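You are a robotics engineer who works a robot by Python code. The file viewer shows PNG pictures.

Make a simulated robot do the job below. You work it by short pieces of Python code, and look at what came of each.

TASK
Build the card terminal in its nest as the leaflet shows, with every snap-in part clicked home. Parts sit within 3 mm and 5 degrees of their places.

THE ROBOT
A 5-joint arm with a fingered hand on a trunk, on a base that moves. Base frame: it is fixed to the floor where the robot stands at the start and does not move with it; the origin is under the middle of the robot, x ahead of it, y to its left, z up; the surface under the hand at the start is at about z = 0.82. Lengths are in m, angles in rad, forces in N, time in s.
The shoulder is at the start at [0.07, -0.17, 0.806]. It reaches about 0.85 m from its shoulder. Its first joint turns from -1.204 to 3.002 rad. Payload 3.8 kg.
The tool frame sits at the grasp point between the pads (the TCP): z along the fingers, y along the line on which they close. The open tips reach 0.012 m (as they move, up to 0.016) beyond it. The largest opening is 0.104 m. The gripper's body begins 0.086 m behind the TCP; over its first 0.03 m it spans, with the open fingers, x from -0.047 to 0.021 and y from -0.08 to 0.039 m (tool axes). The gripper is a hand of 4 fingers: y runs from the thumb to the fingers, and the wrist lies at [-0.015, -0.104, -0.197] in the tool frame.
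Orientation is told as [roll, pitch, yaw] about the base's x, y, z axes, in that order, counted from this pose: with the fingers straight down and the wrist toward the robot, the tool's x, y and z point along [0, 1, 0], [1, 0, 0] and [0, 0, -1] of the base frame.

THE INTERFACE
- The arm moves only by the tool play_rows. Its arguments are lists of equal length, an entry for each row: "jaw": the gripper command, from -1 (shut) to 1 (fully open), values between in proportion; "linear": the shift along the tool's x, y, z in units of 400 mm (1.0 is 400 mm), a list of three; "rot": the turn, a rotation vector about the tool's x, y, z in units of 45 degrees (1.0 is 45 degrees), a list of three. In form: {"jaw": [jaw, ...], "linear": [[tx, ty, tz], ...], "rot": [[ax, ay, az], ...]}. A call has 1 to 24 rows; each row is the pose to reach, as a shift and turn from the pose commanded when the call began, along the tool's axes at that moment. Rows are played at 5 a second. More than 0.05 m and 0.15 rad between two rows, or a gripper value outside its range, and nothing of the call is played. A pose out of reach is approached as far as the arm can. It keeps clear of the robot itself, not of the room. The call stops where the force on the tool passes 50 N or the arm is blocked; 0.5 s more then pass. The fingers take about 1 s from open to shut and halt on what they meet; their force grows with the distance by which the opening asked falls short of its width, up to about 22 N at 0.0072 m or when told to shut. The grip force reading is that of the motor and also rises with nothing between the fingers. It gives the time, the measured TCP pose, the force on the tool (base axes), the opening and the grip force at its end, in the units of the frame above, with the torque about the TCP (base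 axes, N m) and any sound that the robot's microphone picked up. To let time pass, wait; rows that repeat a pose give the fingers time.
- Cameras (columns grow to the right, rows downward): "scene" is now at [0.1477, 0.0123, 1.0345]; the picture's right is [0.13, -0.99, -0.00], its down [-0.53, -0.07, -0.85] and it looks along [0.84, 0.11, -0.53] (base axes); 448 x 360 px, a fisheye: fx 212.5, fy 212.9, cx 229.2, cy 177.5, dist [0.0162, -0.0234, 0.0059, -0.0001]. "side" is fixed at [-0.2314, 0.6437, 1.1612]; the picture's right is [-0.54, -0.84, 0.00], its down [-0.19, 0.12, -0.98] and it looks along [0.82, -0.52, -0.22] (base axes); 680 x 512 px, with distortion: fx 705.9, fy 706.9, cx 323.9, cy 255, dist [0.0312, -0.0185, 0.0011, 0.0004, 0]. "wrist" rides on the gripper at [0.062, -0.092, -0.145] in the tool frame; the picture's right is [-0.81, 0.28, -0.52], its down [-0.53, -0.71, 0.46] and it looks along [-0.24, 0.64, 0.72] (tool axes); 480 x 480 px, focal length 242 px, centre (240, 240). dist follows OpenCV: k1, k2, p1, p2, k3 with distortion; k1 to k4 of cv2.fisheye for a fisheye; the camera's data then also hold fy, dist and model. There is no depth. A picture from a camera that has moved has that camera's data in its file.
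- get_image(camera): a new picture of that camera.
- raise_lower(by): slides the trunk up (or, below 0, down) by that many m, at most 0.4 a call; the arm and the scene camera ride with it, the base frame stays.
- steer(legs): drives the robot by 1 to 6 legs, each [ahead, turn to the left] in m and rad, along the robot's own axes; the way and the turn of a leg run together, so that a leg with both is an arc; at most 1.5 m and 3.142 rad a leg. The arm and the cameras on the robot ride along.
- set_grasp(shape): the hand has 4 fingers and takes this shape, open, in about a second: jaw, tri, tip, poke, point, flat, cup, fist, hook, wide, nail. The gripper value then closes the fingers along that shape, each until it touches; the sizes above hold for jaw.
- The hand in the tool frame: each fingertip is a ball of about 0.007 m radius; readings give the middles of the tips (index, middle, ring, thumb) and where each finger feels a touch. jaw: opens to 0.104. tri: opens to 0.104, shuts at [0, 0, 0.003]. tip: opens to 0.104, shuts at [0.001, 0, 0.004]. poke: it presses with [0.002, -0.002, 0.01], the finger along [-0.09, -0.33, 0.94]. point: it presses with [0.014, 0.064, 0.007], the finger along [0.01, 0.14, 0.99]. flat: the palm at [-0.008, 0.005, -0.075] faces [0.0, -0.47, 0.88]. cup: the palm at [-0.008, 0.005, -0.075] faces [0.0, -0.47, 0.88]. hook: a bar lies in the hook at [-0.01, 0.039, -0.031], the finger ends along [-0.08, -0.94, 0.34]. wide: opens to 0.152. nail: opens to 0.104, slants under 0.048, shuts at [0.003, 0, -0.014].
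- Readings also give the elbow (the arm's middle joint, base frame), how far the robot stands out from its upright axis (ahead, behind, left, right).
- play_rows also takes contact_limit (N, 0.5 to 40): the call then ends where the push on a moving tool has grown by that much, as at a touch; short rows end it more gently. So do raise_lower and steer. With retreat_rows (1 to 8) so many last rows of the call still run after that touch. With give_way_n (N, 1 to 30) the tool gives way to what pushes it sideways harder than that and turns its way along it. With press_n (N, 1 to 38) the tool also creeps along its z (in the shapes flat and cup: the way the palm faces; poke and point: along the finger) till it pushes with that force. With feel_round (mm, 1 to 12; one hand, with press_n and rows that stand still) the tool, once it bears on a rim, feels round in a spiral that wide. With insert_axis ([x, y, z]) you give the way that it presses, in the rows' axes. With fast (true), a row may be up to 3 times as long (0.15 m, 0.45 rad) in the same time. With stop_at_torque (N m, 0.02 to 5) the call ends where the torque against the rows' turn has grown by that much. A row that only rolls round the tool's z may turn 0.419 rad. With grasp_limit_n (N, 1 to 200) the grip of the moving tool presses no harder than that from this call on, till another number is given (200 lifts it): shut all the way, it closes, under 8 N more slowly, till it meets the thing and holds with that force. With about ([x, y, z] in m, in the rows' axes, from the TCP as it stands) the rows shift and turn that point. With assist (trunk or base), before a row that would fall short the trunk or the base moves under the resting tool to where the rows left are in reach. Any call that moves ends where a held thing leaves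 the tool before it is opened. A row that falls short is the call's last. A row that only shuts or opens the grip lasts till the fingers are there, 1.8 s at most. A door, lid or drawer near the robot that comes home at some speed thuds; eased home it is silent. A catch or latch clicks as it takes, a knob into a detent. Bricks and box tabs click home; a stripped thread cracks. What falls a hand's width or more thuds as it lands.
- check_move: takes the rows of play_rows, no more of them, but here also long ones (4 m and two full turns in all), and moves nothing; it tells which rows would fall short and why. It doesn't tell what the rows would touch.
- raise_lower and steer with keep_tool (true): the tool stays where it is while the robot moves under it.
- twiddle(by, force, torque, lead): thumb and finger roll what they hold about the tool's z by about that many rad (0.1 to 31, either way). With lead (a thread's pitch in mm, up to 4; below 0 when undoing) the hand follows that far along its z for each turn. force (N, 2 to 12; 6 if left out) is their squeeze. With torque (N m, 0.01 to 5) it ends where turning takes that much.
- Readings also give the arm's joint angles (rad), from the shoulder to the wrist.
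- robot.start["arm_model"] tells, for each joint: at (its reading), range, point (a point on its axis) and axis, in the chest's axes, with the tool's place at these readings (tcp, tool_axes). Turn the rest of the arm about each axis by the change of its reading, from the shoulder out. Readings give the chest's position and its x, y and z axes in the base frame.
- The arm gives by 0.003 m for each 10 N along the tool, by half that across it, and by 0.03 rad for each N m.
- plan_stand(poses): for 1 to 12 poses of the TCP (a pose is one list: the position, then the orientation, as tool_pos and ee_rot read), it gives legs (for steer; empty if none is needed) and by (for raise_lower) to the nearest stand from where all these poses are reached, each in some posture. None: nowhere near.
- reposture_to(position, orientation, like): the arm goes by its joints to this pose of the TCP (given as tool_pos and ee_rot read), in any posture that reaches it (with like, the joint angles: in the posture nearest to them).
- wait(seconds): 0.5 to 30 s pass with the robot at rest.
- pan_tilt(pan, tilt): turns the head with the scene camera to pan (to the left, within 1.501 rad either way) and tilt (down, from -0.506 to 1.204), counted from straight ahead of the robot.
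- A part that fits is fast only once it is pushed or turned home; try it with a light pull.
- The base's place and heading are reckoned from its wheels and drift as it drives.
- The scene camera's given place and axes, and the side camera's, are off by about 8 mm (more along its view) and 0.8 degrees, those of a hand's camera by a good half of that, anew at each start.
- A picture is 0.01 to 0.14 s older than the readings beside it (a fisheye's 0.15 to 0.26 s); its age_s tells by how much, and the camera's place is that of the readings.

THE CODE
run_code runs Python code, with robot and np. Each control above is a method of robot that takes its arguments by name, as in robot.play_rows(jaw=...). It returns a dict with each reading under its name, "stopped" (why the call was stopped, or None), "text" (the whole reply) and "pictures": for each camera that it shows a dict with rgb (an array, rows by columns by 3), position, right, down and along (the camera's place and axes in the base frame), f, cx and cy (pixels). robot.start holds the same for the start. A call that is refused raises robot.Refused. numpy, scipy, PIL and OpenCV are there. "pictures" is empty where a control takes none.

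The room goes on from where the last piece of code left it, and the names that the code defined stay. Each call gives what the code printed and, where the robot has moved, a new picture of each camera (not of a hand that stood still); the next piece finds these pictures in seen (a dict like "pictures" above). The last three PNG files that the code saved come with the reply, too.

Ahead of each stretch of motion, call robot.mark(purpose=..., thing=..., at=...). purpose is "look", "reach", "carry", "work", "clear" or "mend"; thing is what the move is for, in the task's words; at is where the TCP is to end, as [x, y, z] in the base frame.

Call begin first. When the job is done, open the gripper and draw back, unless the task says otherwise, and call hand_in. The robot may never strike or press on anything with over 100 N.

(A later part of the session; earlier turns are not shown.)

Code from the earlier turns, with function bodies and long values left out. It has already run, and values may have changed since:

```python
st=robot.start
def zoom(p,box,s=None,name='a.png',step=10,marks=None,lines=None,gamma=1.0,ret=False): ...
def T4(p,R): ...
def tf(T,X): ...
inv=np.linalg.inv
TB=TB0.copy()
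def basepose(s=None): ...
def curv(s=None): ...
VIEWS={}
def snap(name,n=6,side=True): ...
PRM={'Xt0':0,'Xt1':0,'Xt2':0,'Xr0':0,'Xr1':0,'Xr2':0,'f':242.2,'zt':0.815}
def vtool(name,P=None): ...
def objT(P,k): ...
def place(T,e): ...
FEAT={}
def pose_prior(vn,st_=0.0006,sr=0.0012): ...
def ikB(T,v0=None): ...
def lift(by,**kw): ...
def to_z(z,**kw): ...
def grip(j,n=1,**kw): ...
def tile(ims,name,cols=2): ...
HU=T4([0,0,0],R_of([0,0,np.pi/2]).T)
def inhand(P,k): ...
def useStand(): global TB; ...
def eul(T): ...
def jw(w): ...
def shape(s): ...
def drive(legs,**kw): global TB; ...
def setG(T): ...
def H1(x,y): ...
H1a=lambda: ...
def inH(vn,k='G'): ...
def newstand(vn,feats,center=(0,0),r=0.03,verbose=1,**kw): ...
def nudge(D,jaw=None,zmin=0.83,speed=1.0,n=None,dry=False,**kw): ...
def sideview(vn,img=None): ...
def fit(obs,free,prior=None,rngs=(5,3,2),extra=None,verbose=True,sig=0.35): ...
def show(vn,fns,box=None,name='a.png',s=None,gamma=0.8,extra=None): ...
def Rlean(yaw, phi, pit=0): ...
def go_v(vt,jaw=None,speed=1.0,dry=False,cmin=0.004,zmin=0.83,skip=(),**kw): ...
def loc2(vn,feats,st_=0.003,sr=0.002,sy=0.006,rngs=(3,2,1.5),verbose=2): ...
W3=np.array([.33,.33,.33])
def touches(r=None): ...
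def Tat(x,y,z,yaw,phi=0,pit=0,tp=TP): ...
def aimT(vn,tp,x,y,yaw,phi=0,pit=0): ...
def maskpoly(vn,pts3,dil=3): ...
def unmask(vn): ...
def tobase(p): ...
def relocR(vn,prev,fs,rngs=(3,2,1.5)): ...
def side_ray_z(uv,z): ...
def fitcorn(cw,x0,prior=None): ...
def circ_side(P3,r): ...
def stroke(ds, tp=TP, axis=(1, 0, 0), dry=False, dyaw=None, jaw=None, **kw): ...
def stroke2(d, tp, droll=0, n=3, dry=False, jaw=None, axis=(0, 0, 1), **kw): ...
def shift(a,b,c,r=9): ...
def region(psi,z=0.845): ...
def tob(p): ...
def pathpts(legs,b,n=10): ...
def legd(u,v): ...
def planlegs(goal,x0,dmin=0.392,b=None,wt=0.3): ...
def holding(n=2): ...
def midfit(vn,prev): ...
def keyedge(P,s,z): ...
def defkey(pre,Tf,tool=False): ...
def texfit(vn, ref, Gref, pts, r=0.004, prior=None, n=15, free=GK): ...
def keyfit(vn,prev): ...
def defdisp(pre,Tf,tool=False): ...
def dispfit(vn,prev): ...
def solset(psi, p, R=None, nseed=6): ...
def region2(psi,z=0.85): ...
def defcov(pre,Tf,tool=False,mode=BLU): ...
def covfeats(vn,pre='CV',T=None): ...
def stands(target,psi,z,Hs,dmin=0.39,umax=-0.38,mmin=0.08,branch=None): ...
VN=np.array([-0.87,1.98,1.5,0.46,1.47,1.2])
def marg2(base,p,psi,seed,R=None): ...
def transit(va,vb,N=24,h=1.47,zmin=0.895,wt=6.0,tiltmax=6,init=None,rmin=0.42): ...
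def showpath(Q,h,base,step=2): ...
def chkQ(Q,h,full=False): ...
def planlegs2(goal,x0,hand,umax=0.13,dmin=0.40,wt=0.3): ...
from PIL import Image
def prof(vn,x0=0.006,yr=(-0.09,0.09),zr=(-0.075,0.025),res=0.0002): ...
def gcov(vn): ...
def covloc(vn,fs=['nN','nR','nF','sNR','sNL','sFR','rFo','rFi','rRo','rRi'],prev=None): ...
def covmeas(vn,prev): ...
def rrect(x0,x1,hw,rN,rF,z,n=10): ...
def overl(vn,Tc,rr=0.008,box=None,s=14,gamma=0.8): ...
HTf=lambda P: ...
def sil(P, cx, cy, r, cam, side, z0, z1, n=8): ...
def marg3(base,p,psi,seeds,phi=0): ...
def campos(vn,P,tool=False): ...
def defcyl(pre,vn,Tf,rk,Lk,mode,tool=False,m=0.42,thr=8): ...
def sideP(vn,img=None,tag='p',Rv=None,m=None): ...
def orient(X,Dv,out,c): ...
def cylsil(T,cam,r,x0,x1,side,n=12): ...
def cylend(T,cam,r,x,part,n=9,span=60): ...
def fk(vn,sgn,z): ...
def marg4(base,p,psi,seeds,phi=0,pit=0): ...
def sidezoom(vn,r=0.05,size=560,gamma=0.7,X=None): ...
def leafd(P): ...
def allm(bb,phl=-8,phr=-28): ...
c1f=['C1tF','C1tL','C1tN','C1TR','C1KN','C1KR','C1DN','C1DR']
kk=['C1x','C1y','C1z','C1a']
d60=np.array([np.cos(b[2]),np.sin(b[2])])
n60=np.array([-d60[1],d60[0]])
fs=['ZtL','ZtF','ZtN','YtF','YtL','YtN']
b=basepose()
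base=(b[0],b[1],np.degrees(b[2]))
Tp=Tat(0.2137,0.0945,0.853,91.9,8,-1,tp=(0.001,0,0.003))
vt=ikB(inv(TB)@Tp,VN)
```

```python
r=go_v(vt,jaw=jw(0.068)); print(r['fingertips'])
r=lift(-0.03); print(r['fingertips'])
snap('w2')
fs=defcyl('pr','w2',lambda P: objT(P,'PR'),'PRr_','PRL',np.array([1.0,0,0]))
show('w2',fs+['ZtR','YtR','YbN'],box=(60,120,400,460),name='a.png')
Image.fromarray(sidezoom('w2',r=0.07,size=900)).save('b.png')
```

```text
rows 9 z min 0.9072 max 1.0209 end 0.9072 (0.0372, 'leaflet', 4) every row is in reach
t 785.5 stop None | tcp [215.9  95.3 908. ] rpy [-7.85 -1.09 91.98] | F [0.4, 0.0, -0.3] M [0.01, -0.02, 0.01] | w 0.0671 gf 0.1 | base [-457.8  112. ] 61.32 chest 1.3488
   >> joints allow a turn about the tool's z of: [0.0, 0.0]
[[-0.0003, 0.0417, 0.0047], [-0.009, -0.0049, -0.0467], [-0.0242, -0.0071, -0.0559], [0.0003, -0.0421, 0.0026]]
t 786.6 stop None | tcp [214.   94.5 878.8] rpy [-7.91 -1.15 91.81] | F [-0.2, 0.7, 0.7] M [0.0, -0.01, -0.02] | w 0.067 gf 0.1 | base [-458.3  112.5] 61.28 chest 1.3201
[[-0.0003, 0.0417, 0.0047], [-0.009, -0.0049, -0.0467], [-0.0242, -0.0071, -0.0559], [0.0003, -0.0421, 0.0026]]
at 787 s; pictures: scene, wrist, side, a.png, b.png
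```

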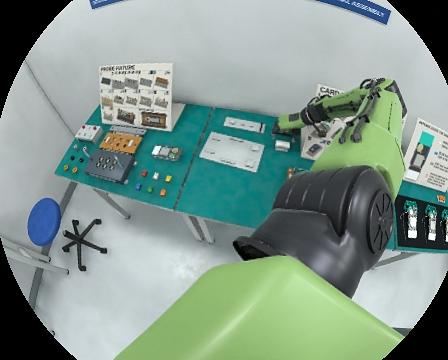

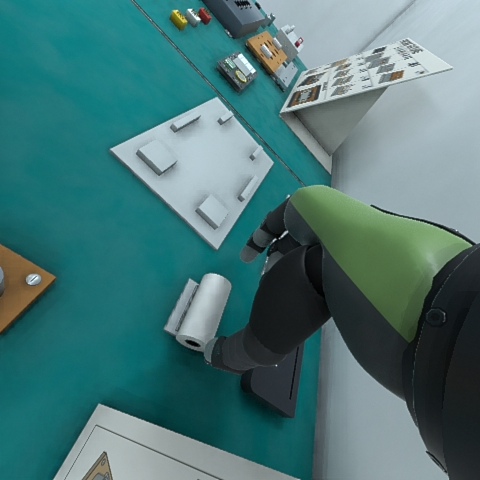

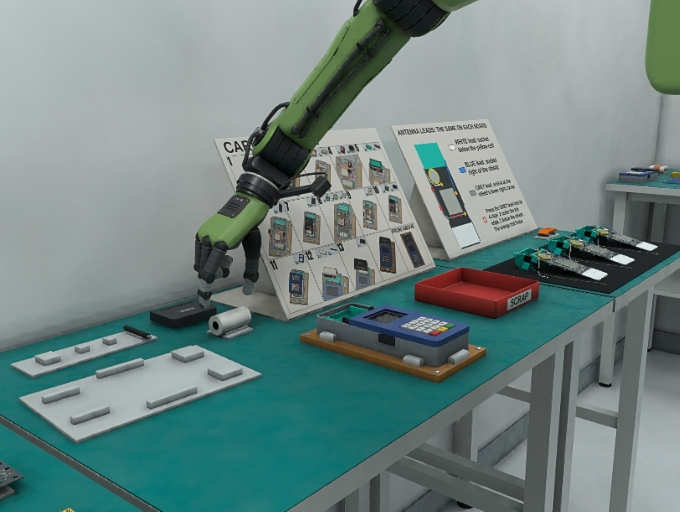

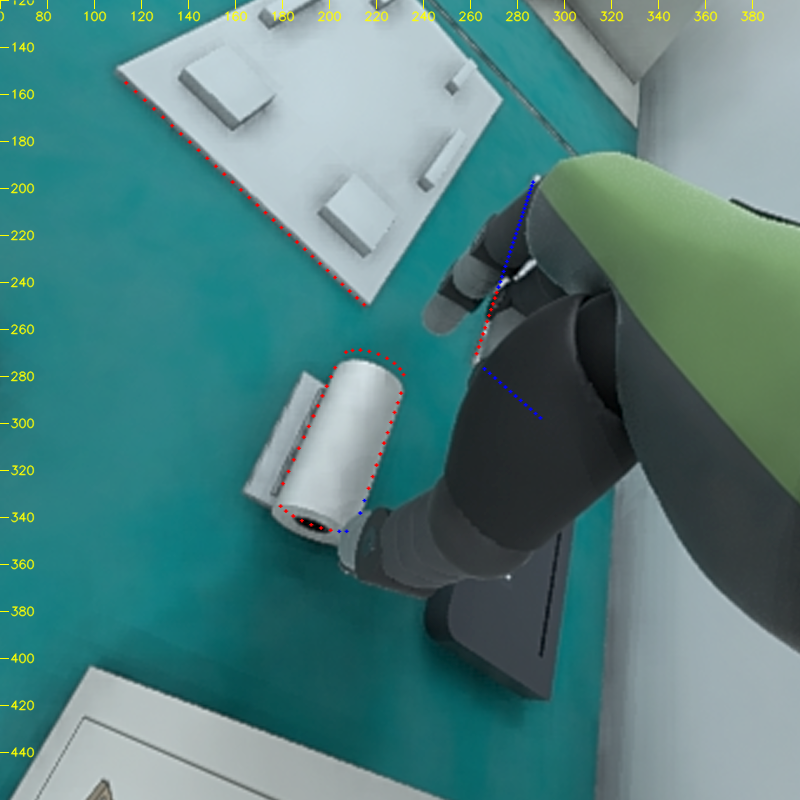

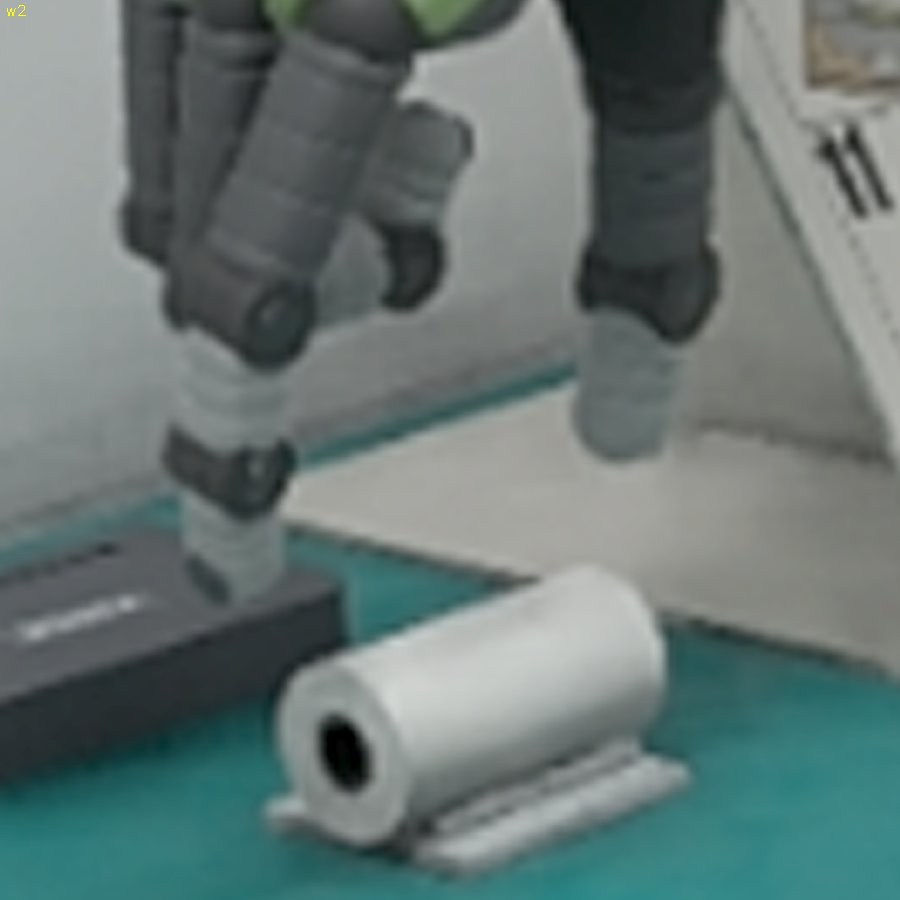

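```python
LF2=['nF','nL','sFL','ZtL','ZtF','ZtN','ZbR']
loc2('w2',LF2,st_=0.004,sr=0.003,sy=0.008,rngs=(4,3,2,1.5))
sp2=sideP('w2'); fs=defcyl('pr','w2',lambda P: objT(P,'PR'),'PRr_','PRL',np.array([1.0,0,0])); fs2=defcyl('pr',sp2,lambda P: objT(P,'PR'),'PRr_','PRL',np.array([1.0,0,0]))
def core(P,x,vn,Tf):
    T=Tf(P); c=tf(inv(T),campos(vn,PRM)); a=np.linspace(0,2*np.pi,12,endpoint=False); X=np.c_[np.full(12,x*P['PRL']/2),P['PRc_']*np.cos(a),P['PRc_']*np.sin(a)]
    return place(T,orient(X,np.c_[np.zeros(12),-np.sin(a),np.cos(a)],np.c_[np.zeros(12),np.cos(a),np.sin(a)],c))
PRM['PRc_']=0.006
FEAT['prcw']=((lambda P: core(P,-1,'w2',lambda P: objT(P,'PR'))),-np.array(W3),15); FEAT['prcs']=((lambda P: core(P,1,sp2,lambda P: objT(P,'PR'))),-np.array(W3),15)
pr={k:(PRM[k],0.004) for k in ['PRx','PRy']}; pr.update(PRz=(0.8365,0.001),PRL=(0.057,0.001),PRr_=(0.014,0.001),PRa=(PRM['PRa'],0.05),PRc_=(0.006,0.001))
fit([('w2',f) for f in fs+['prcw']]+[(sp2,f) for f in ['prcs']],list(pr),pr,rngs=(5,3,2,1.5))
tile([show('w2',fs+['prcw'],name=None,s=7),show(sp2,fs2+['prcs'],name=None,s=9)],'a.png'); show('w2',LF2,box=(0,80,300,350),name='b.png')
print(eul(vtool('w2')))
```

```text
w2:nF 0/20 0.00 | w2:nL 0/30 0.00 | w2:sFL 0/10 0.00 | w2:ZtL 30/30 0.34 | w2:ZtF 30/30 0.16 | w2:ZtN 30/30 0.13 | w2:ZbR 30/30 0.14
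w2.t0=1.81(0.37)  w2.t1=-3.77(0.31)  w2.t2=-1.66(0.49)  w2.r0=0.20(0.08)  w2.r1=-0.04(0.13)  w2.r2=0.05(0.09)
w2:praw2 10/12 0.08 | w2:prbw2 12/12 0.20 | w2:prpw2 0/9 0.00 | w2:prmw2 5/9 0.56 | w2:prcw 0/12 0.00 | w2p:prcs 12/12 0.13
PRx=216.31(0.23)  PRy=91.31(0.24)  PRz=836.16(0.37)  PRL=56.52(0.56)  PRr_=13.96(0.12)  PRa=91.82(0.49)  PRc_=6.00(0.22)
[215.79  90.77 877.15] mm [ 178.64    7.95 -178.32] deg
at 787 s; pictures: a.png, b.png
```

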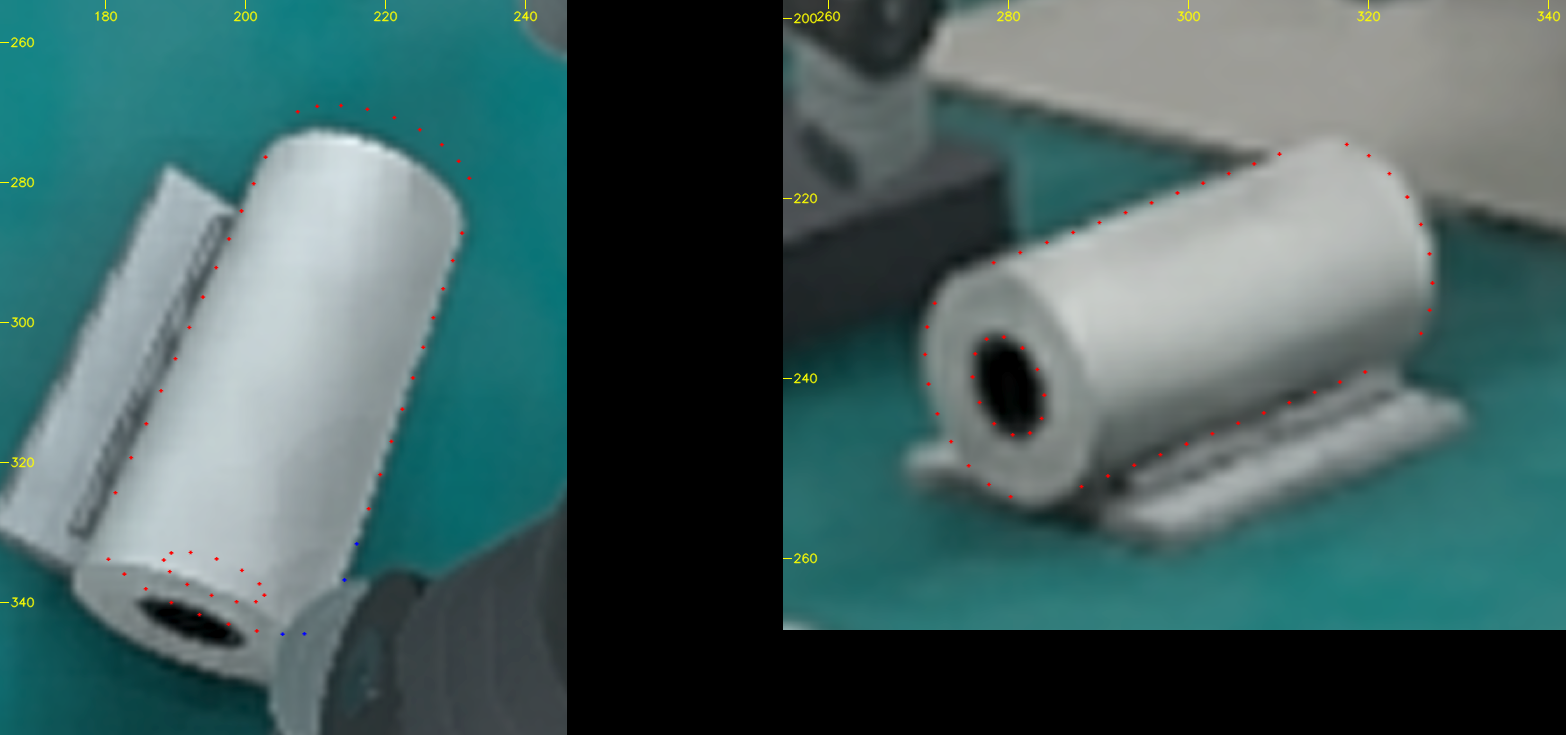

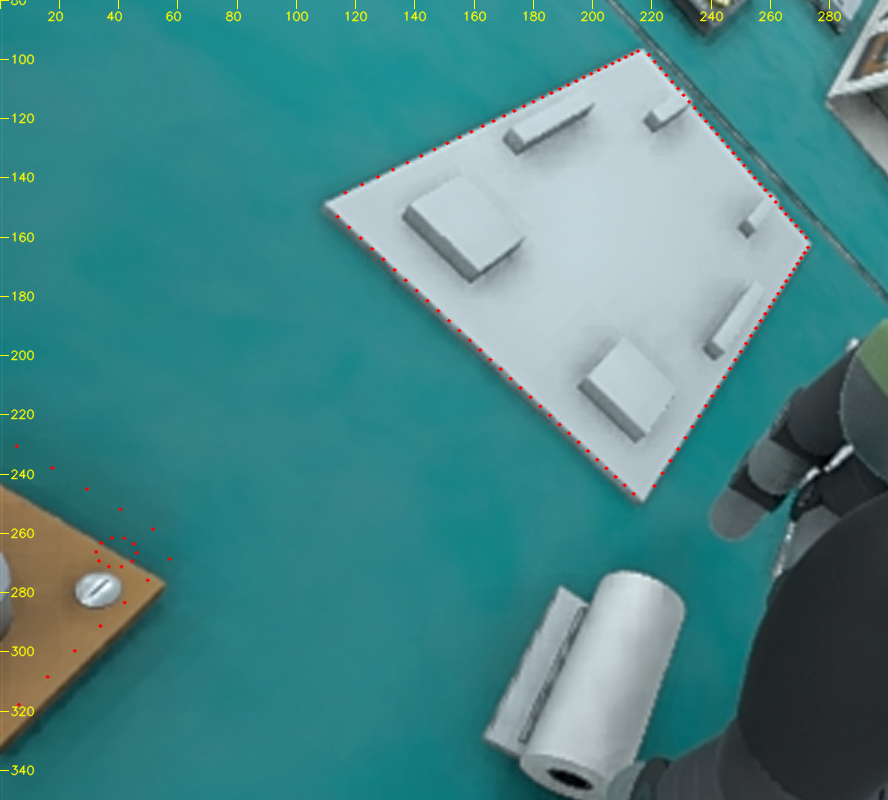

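```python
for k in pose_prior('w2'): PRM[k]=0
newstand('w2',['nF','nL','sFL']+fs[:3]+['prcw'],center=(0.15,0.07),r=0.016,verbose=0)
vp=pose_prior('w2',0.001,0.003); vp['w2.t2']=(0,0.002); k_='S%d'%VIEWS['w2']['stand']; vp.update({k_+'x':(PRM[k_+'x'],0.01),k_+'y':(PRM[k_+'y'],0.01),k_+'h':(PRM[k_+'h'],0.01)})
pr={k:(PRM[k],0.004) for k in ['PRx','PRy']}; pr.update(PRz=(0.8365,0.0005),PRL=(0.057,0.001),PRr_=(0.014,0.001),PRa=(PRM['PRa'],0.05),PRc_=(0.006,0.001)); pr.update(vp)
Z0={k:PRM[k] for k in ['Zx','Zy','Za']}; pr.update({'Zx':(Z0['Zx'],0.01),'Zy':(Z0['Zy'],0.01),'Za':(Z0['Za'],0.02)})
fit([('w2',f) for f in fs[:3]+['prcw']+LF2]+[(sp2,f) for f in ['prcs',fs2[0],fs2[2],fs2[3]]],list(pr),pr,rngs=(6,4,2.5,1.5),verbose=2); useStand()
tile([show('w2',fs+['prcw'],name=None,s=7),show(sp2,fs2+['prcs'],name=None,s=9)],'a.png'); show('w2',LF2,box=(0,80,300,350),name='b.png')
print(eul(vtool('w2')),Z0); b=basepose(); base=(b[0],b[1],np.degrees(b[2])); print(base)
```

```text
coarse 20.38394622294108 [ 0. -2.  0.] 1.0
base [-457.   129.4] 59.9
w2:praw2 9/12 0.09 | w2:prbw2 12/12 0.19 | w2:prpw2 9/9 0.14 | w2:prcw 12/12 0.34 | w2:nF 6/20 0.48 | w2:nL 4/30 0.24 | w2:sFL 10/10 0.23 | w2:ZtL 30/30 0.35 | w2:ZtF 30/30 0.19 | w2:ZtN 30/30 0.14 | w2:ZbR 30/30 0.15 | w2p:prcs 12/12 0.19 | w2p:praw2p 12/12 0.23 | w2p:prpw2p 8/9 0.51 | w2p:prmw2p 9/9 0.39
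PRx=213.98(0.45)  PRy=92.96(0.46)  PRz=836.93(0.26)  PRL=57.09(0.25)  PRr_=13.99(0.11)  PRa=91.28(0.42)  PRc_=5.95(0.19)  w2.t0=0.00(1.00)  w2.t1=-0.01(1.00)  w2.t2=-1.10(0.31)  w2.r0=0.12(0.06)  w2.r1=-0.10(0.12)  w2.r2=0.08(0.17)  S22x=-0.33(1.06)  S22y=0.45(1.24)  S22h=0.45(0.31)  Zx=144.50(1.32)  Zy=297.64(0.31)  Za=-6.20(0.30)
[213.36  97.53 877.72] mm [ 178.72    8.01 -178.84] deg {'Zx': 0.145, 'Zy': 0.29, 'Za': np.float64(-0.09900321843043912)}
(np.float64(-0.45867265530028073), np.float64(0.12198787764428047), np.float64(60.728832393250165))
at 787 s; pictures: a.png, b.png
```

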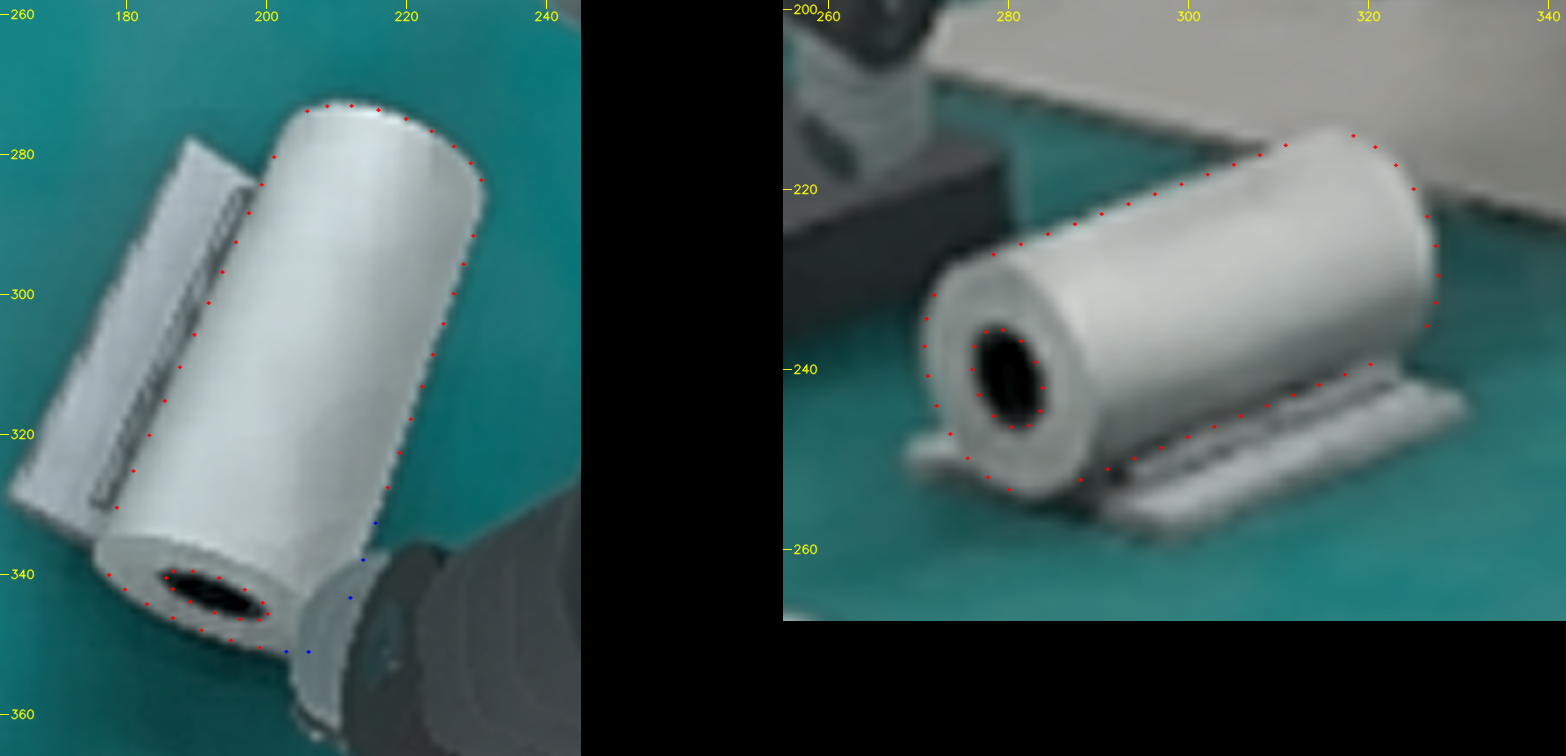

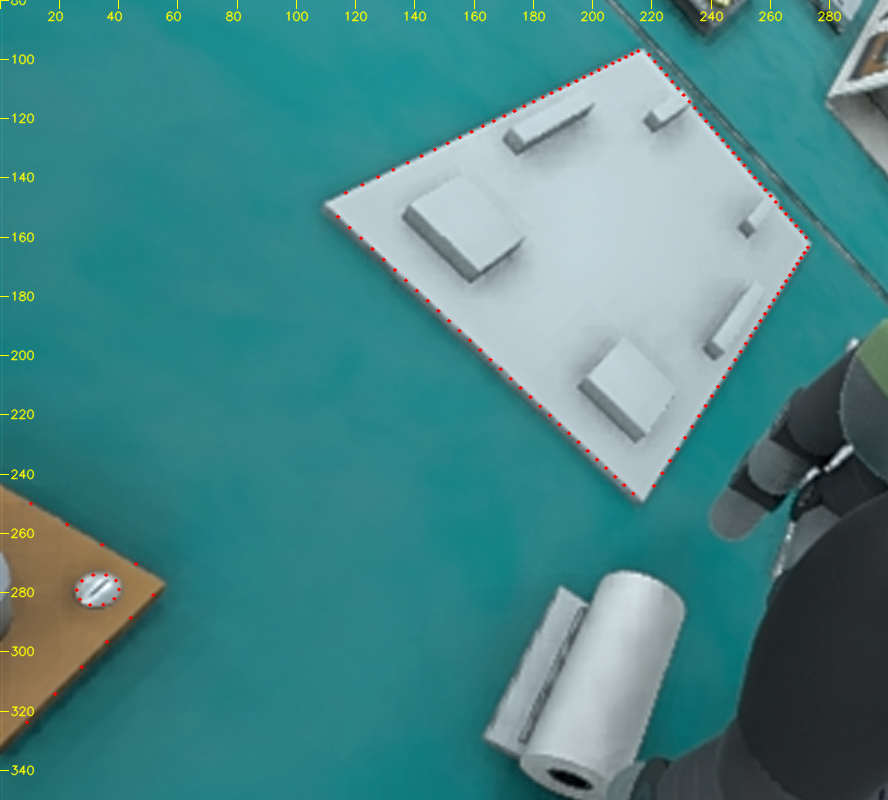

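```python
D=aimT('w2',(0.0002,-0.0002,0.0034),PRM['PRx'],PRM['PRy']-0.0007,np.degrees(PRM['PRa']),8,-1.3); dz=nudge(D,dry=True)
r=nudge(D)
z_off=vtool('w2')[2,3]-VIEWS['w2']['st']['tool_pos'][2]
r=to_z(0.8520-z_off,contact_limit=2); print(touches())
def prloc(vn,prev):
    snap(vn); fs=defcyl('pr',vn,lambda P: objT(P,'PR'),'PRr_','PRL',np.array([1.0,0,0])); FEAT['prcw']=((lambda P: core(P,-1,vn,lambda P: objT(P,'PR'))),-np.array(W3),15)
    relocR(vn,prev,LF2+fs[:3]); show(vn,fs+LF2,box=(100,200,320,420),name='a.png'); T=vtool(vn); print(eul(T), 'in roll frame',(tf(inv(objT(PRM,'PR'))@T,np.array(st['fingertips'])[[0,3]])*1000).round(1))
    Image.fromarray(sidezoom(vn,r=0.06,size=800)).save('b.png')
prloc('w3','w2')
```

```text
nudge mm [ 0.34 -5.15 -0.71] chest off -1.8
nudge mm [ 0.34 -5.15 -0.71] chest off -1.8
t 787.1 stop None | tcp [214.7  91.9 876.9] rpy [-7.91 -1.09 91.49] | F [-1.3, -0.5, 0.5] M [-0.02, -0.02, 0.0] | w 0.067 gf 0.0 | base [-458.7  121.8] 60.76 chest 1.3201
   >> joints allow a turn about the tool's z of: [0.0, 0.0]
t 789.1 stop None | tcp [214.4  91.5 852.6] rpy [-7.96 -1.15 91.31] | F [0.2, -0.6, 0.1] M [-0.03, 0.03, -0.01] | w 0.067 gf 0.0 | base [-458.8  121.8] 60.76 chest 1.2962
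[None, None, None, None]
w3:nF 7/20 0.38 | w3:nL 5/30 0.51 | w3:sFL 10/10 0.34 | w3:ZtL 30/30 0.53 | w3:ZtF 30/30 0.15 | w3:ZtN 30/30 0.12 | w3:ZbR 30/30 0.31 | w3:praw3 6/12 0.22 | w3:prbw3 12/12 0.27 | w3:prpw3 8/9 0.25
w3.t0=-0.16(0.09)  w3.t1=0.31(0.15)  w3.t2=0.60(0.21)  w3.r0=0.12(0.05)  w3.r1=-0.06(0.08)  w3.r2=0.05(0.03)
[214.21  91.81 853.22] mm [ 178.72    8.02 -178.81] deg in roll frame [[ 40.6  -1.1  12.6]
 [-43.2  -0.3  12.7]]
at 789 s; pictures: scene, wrist, side, a.png, b.png
```

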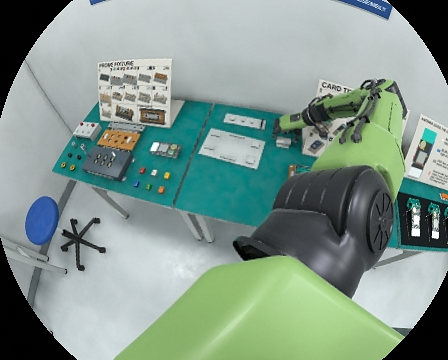

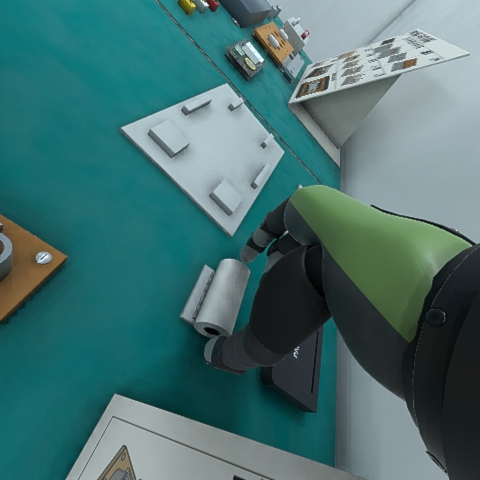

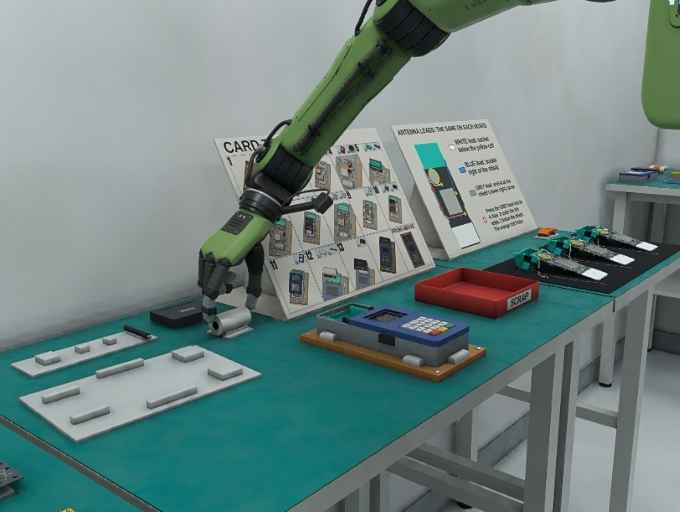

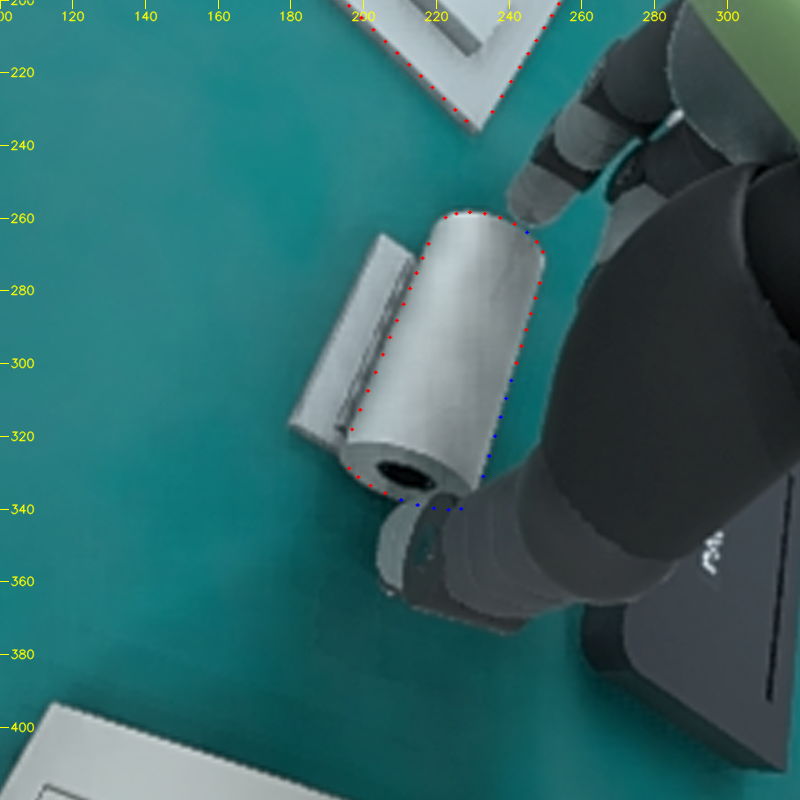

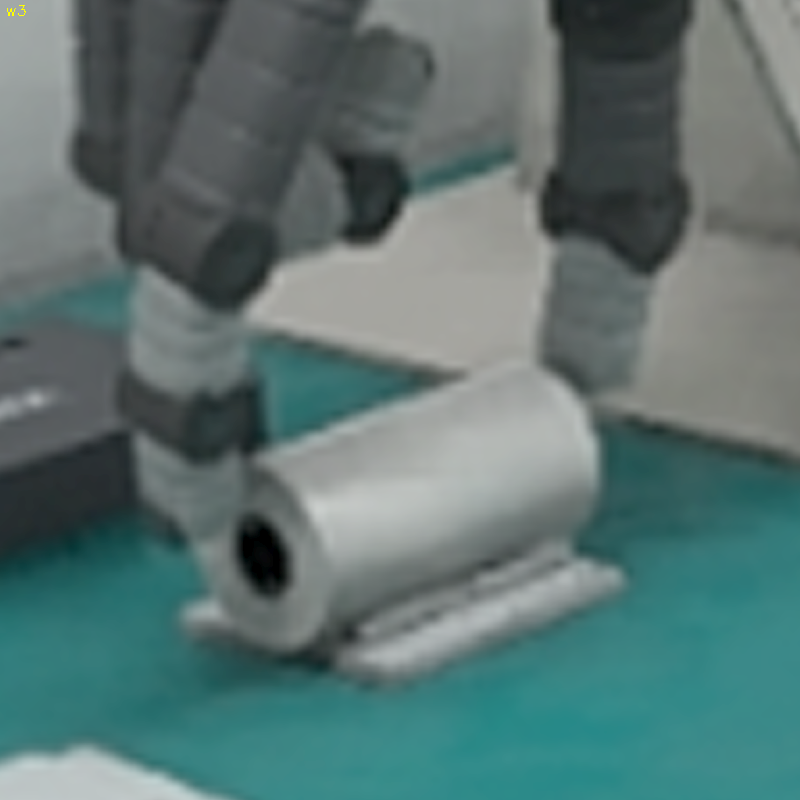

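```python
r=grip(-1,1,grasp_limit_n=5); print(touches())
snap('w4'); fs=defcyl('pr','w4',lambda P: objT(P,'PR'),'PRr_','PRL',np.array([1.0,0,0])); relocR('w4','w3',LF2)
setG(inv(vtool('w4')@HU)@objT(PRM,'PR')); print(eul(objT(PRM,'G')))
robot.mark(purpose='carry',thing='paper roll',at=tobase((0.076,0.0,0.868)))
r=lift(0.008,contact_limit=5); print(touches()); snap('w5')
def rollhand(vn,side=True):
    Tf=lambda P: inhand(P,'G')
    fs=defcyl('gr',vn,Tf,'PRr_','PRL',np.array([1.0,0,0]),tool=True)
    def coreG(P,x,v_):
        T=Tf(P); c=tf(inv(T),campos(v_,PRM,True)); a=np.linspace(0,2*np.pi,12,endpoint=False); X=np.c_[np.full(12,x*P['PRL']/2),P['PRc_']*np.cos(a),P['PRc_']*np.sin(a)]
        return place(T,orient(X,np.c_[np.zeros(12),-np.sin(a),np.cos(a)],np.c_[np.zeros(12),np.cos(a),np.sin(a)],c))
    FEAT['grc'+vn]=((lambda P: coreG(P,-1,vn)),-np.array(W3),15,'tool'); fs=fs[:3]+['grc'+vn]
    kk=['Gx','Gy','Gz','Ga','Gp']; fit([(vn,f) for f in fs],kk,{k:(PRM[k],0.001 if k[1] in 'xyz' else 0.02) for k in kk},rngs=(3,2,1.5)); return show(vn,fs,box=(180,240,280,360),name=None,s=7)
im4=rollhand('w4'); im5=rollhand('w5'); tile([im4,im5],'a.png'); Image.fromarray(sidezoom('w5',r=0.06,size=800)).save('b.png')
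```

```text
t 790.2 stop None | tcp [214.1  91.5 852.7] rpy [-7.96 -1.15 91.31] | F [0.6, 0.6, 0.9] M [0.0, 0.02, 0.01] | w 0.0537 gf 4.9 | base [-458.8  121.8] 60.76 chest 1.2962
   >> mean force: [0.12, 0.0, 0.03]
   >> touch: [[-0.001, 0.0281, 0.0042], -, -, [-0.0003, -0.0289, 0.003]]
   >> joints allow a turn about the tool's z of: [0.0, 0.0]
   tips [[-0.0005, 0.0328, 0.0039], [-0.0081, -0.0046, -0.0506], [-0.0253, -0.007, -0.0579], [-0.0003, -0.0349, 0.0027]]
[[-0.001, 0.0281, 0.0042], None, None, [-0.0003, -0.0289, 0.003]]
w4:nF 7/20 0.38 | w4:nL 5/30 0.39 | w4:sFL 10/10 0.24 | w4:ZtL 28/30 0.38 | w4:ZtF 30/30 0.20 | w4:ZtN 30/30 0.12 | w4:ZbR 30/30 0.21
w4.t0=-0.48(0.11)  w4.t1=0.10(0.17)  w4.t2=-0.51(0.33)  w4.r0=0.25(0.06)  w4.r1=-0.02(0.09)  w4.r2=-0.02(0.03)
[ -1.78   1.02 -15.21] mm [ 7.99  1.38 90.18] deg
t 791.2 stop None | tcp [215.8  91.7 860.7] rpy [-7.85 -1.2  91.54] | F [0.0, -0.4, 0.6] M [-0.01, 0.0, -0.02] | w 0.0526 gf 4.6 | base [-458.6  121.8] 60.76 chest 1.3035
   >> touch: [[-0.0002, 0.0277, 0.0041], -, -, [-0.0002, -0.0289, 0.0026]]
[[-0.0002, 0.0277, 0.0041], None, None, [-0.0002, -0.0289, 0.0026]]
w4:graw4 5/12 0.10 | w4:grbw4 12/12 0.16 | w4:grpw4 4/9 0.16 | w4:grcw4 5/12 0.35
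Gx=-1.92(0.25)  Gy=-0.45(0.41)  Gz=-15.85(0.69)  Ga=89.98(0.40)  Gp=0.79(0.90)
w5:graw5 5/12 0.08 | w5:grbw5 12/12 0.14 | w5:grpw5 4/9 0.14 | w5:grcw5 5/12 0.28
Gx=-2.35(0.24)  Gy=-0.66(0.39)  Gz=-15.74(0.68)  Ga=90.08(0.41)  Gp=0.25(0.90)
at 791 s; pictures: scene, wrist, side, a.png, b.png
```

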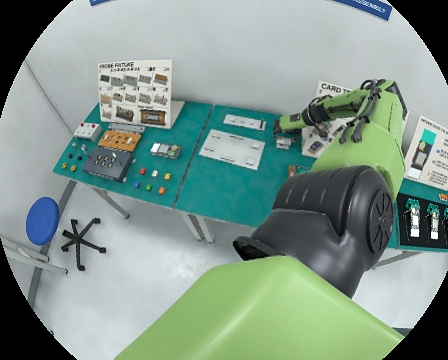

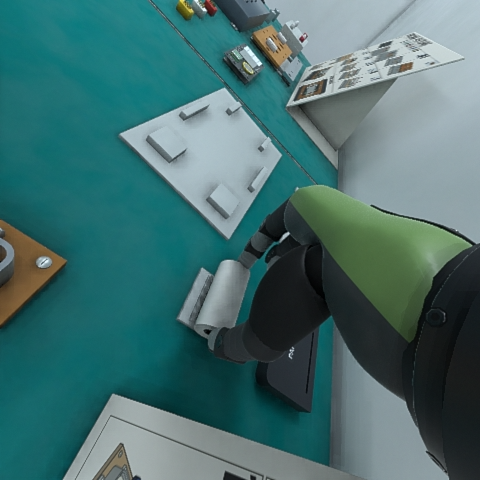

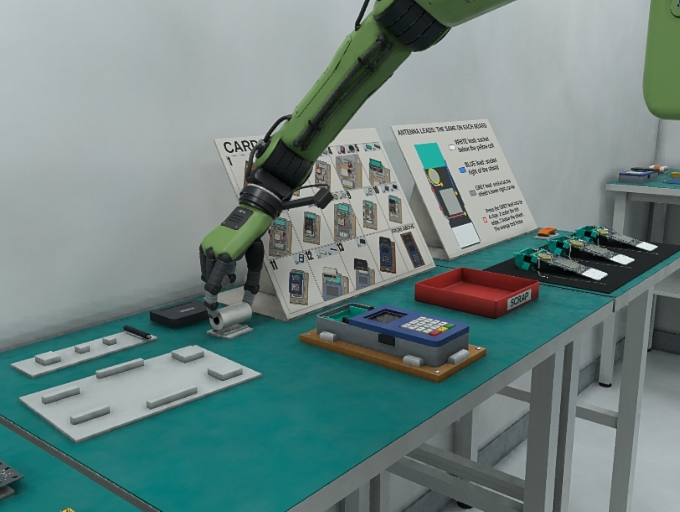

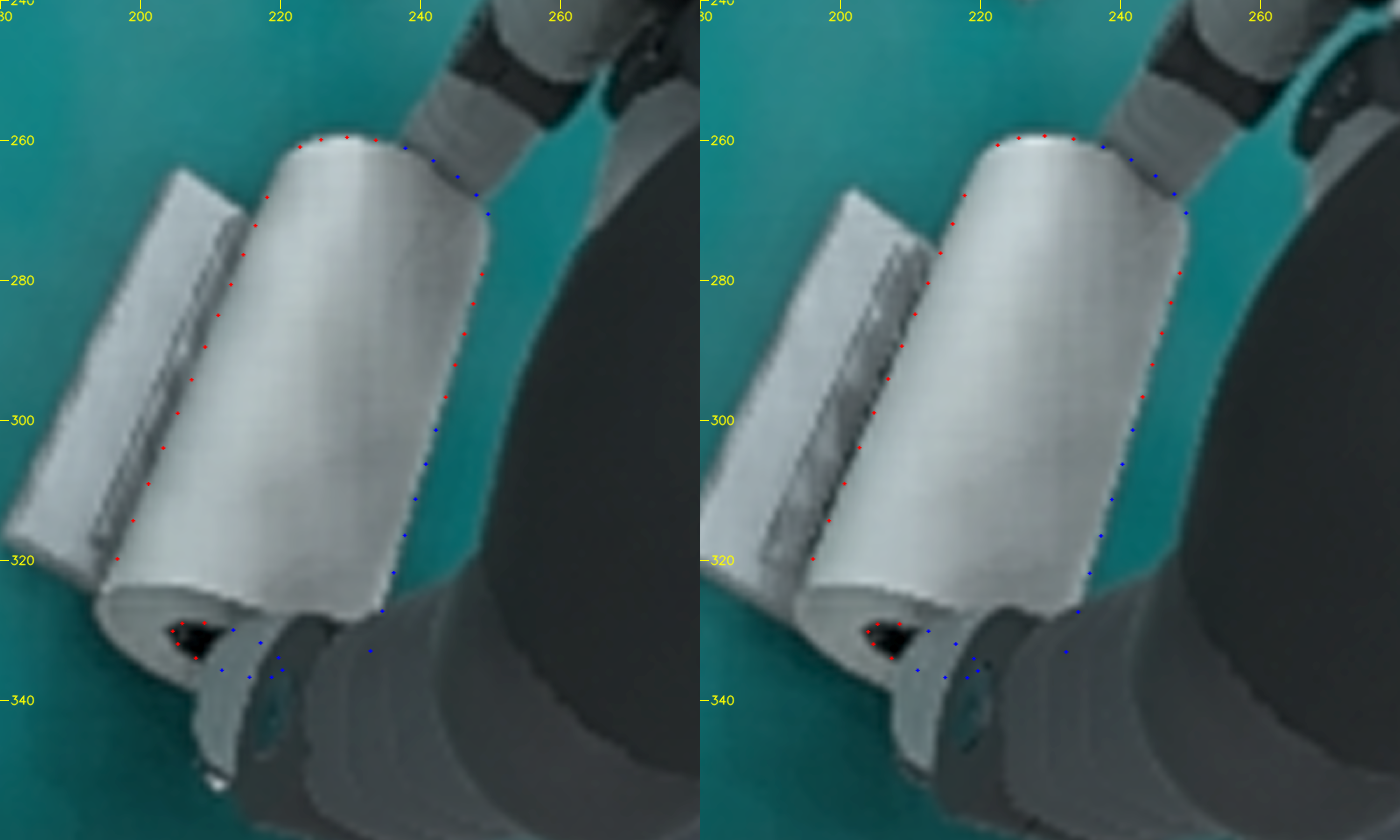

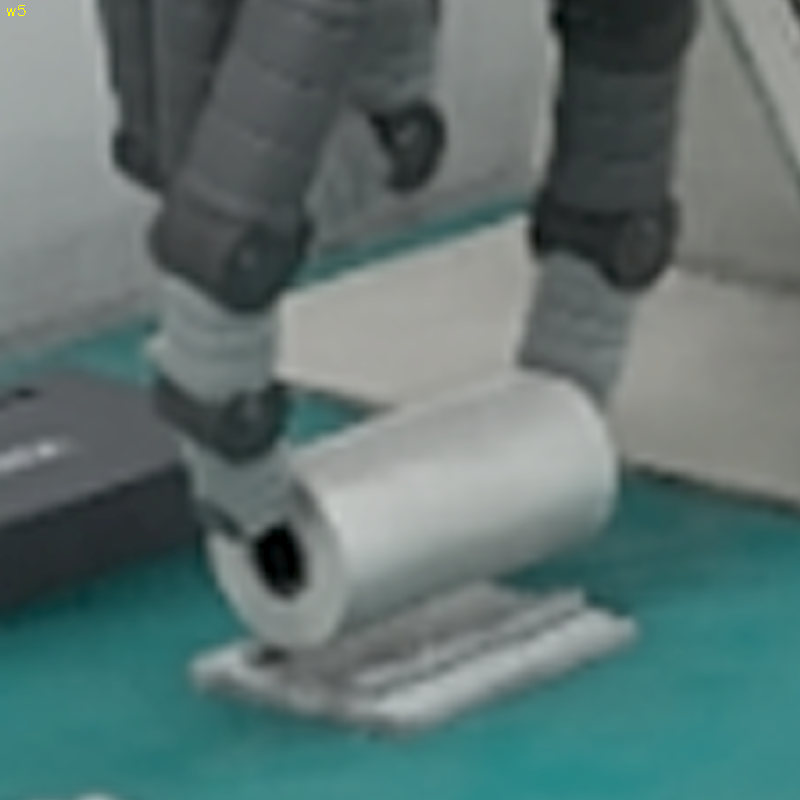

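```python
print([k for k in FEAT if k[0]=='W'],{k:round(PRM[k]*1000,2) for k in PRM if k[0]=='W'})
def tool_keep(x,y,yaw,phi,pit,z=0.87):
    # tool pose with given hand angles that puts the held part's origin at x,y
    R=Rlean(yaw,phi,pit); g=inhand(PRM,'G')[:3,3]; return T4(np.array([x,y,z])-R@g,R)
xy=H1(0.076,0); Tp=tool_keep(xy[0],xy[1],90+H1a(),8,-1.0,z=0.8295+0.024); vt=ikB(inv(TB)@Tp,VN); print(vt,curv())
need=vt[5]+0.028-curv()[5]; print(need)
r=lift(need); print(touches())
print(eul(go_v(vt,dry=True,skip=('roll',))))
```

```text
['Wsil', 'Wdk'] {'Wx': np.float64(103.59), 'Wy': np.float64(-106.22), 'Wz': 830.0, 'Wa': np.float64(-103.16), 'Wp': 0, 'Wr': 0, 'Wt': np.float64(7.53), 'Wvi': 39.6, 'Wvo': 42.0, 'Wui': 95.6, 'Wuo': 98.0}
[-1.0235  1.1091  1.2978  0.4989  0.6161  1.42  ] [-0.944   1.494   1.161   0.637   0.988   1.3035]
0.14448433911572645
t 793.4 stop None | tcp [ 216.6   92.1 1004.9] rpy [-7.62 -1.15 91.54] | F [-0.4, -0.2, 0.2] M [0.03, 0.0, -0.03] | w 0.0523 gf 4.8 | base [-458.4  121.7] 60.76 chest 1.4468
   >> touch: [[0.0001, 0.0276, 0.0045], -, -, [0.0003, -0.0295, 0.0022]]
[[0.0001, 0.0276, 0.0045], None, None, [0.0003, -0.0295, 0.0022]]
rows 6 z min 0.8977 max 0.9901 end 0.8977 (0.0198, 'housing', 3) every row is in reach
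[ 76.27  -0.31 897.35] mm [179.     8.   179.56] deg
at 793 s; pictures: scene, wrist, side
```

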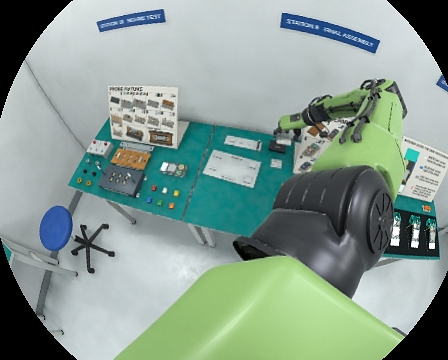

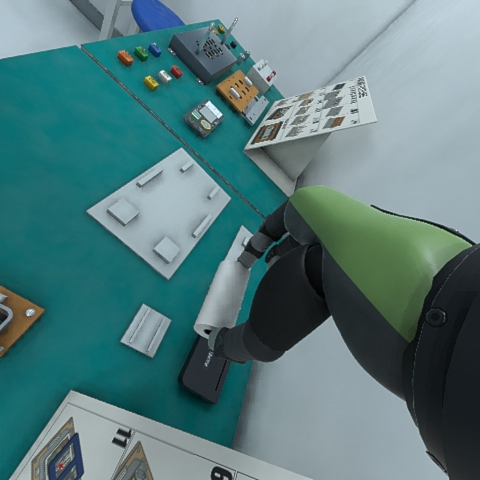

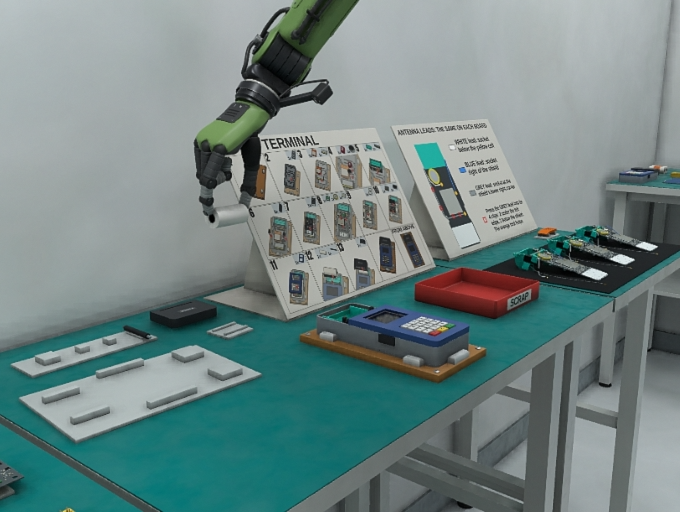

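```python
snap('w6')
r=go_v(vt,speed=0.7,skip=('roll',)); print(touches()); snap('w7')
im=rollhand('w7')
RM=np.array([[x,y,z] for x in (-0.029,0.029) for y in (-0.014,0.014) for z in (-0.012,0.012)])
HF=['nN','nRt','nRb','sNR','sNL','sFR','rRo2','rRi2','hbR','C1tN','C1tL','C1tF','C1TR','C1KN','C1KR','C1DN','C1DR','rFo','rFi']
maskpoly('w7',tf(vtool('w7')@inhand(PRM,'G'),RM),dil=1); loc2('w7',HF,st_=0.004,sr=0.003,sy=0.008,rngs=(5,3,2,1.5))
show('w7',HF,box=(0,180,320,460),name='a.png'); unmask('w7'); Tc=inH('w7')
Image.fromarray(sidezoom('w7',r=0.07,size=900,X=vtool('w7')[:3,3]-[0,0,0.02])).save('b.png')
```

```text
rows 9 z min 0.8977 max 0.9962 end 0.8977 (0.0198, 'housing', 3) every row is in reach
t 795.7 stop None | tcp [ 75.6  -0.4 897.7] rpy [-8.02 -0.86 90.  ] | F [0.4, 0.3, 0.5] M [0.0, -0.02, 0.02] | w 0.0523 gf 5.0 | base [-458.5  121.6] 60.77 chest 1.4478
   >> touch: [[-0.0003, 0.0279, 0.0035], -, -, [0.0002, -0.0293, 0.0024]]
   >> joints allow a turn about the tool's z of: [0.0, 0.0]
[[-0.0003, 0.0279, 0.0035], None, None, [0.0002, -0.0293, 0.0024]]
w7:graw7 5/12 0.16 | w7:grbw7 12/12 0.12 | w7:grpw7 4/9 0.06 | w7:grcw7 5/12 0.16
Gx=-2.59(0.24)  Gy=-0.80(0.39)  Gz=-15.59(0.68)  Ga=90.07(0.39)  Gp=0.08(0.89)
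w7:nN 0/20 0.00 | w7:nRt 19/30 0.35 | w7:nRb 21/30 0.38 | w7:sNR 0/10 0.00 | w7:sNL 0/10 0.00 | w7:sFR 10/10 0.57 | w7:rRo2 6/14 0.39 | w7:rRi2 12/12 0.73 | w7:hbR 22/26 0.34 | w7:C1tN 6/14 0.64 | w7:C1tL 24/24 0.08 | w7:C1tF 14/14 0.12 | w7:C1TR 17/24 0.10 | w7:C1KN 7/10 0.21 | w7:C1KR 8/10 0.85 | w7:C1DN 0/10 0.00 | w7:C1DR 10/10 0.11 | w7:rFo 0/18 0.00 | w7:rFi 0/18 0.00
w7.t0=0.72(0.17)  w7.t1=-1.50(0.14)  w7.t2=-1.34(0.29)  w7.r0=0.22(0.10)  w7.r1=0.02(0.14)  w7.r2=0.51(0.07)
part in housing frame [75.93 -1.78 51.11] mm [-0.02 -0.99 91.  ] deg
at 796 s; pictures: scene, wrist, side, a.png, b.png
```

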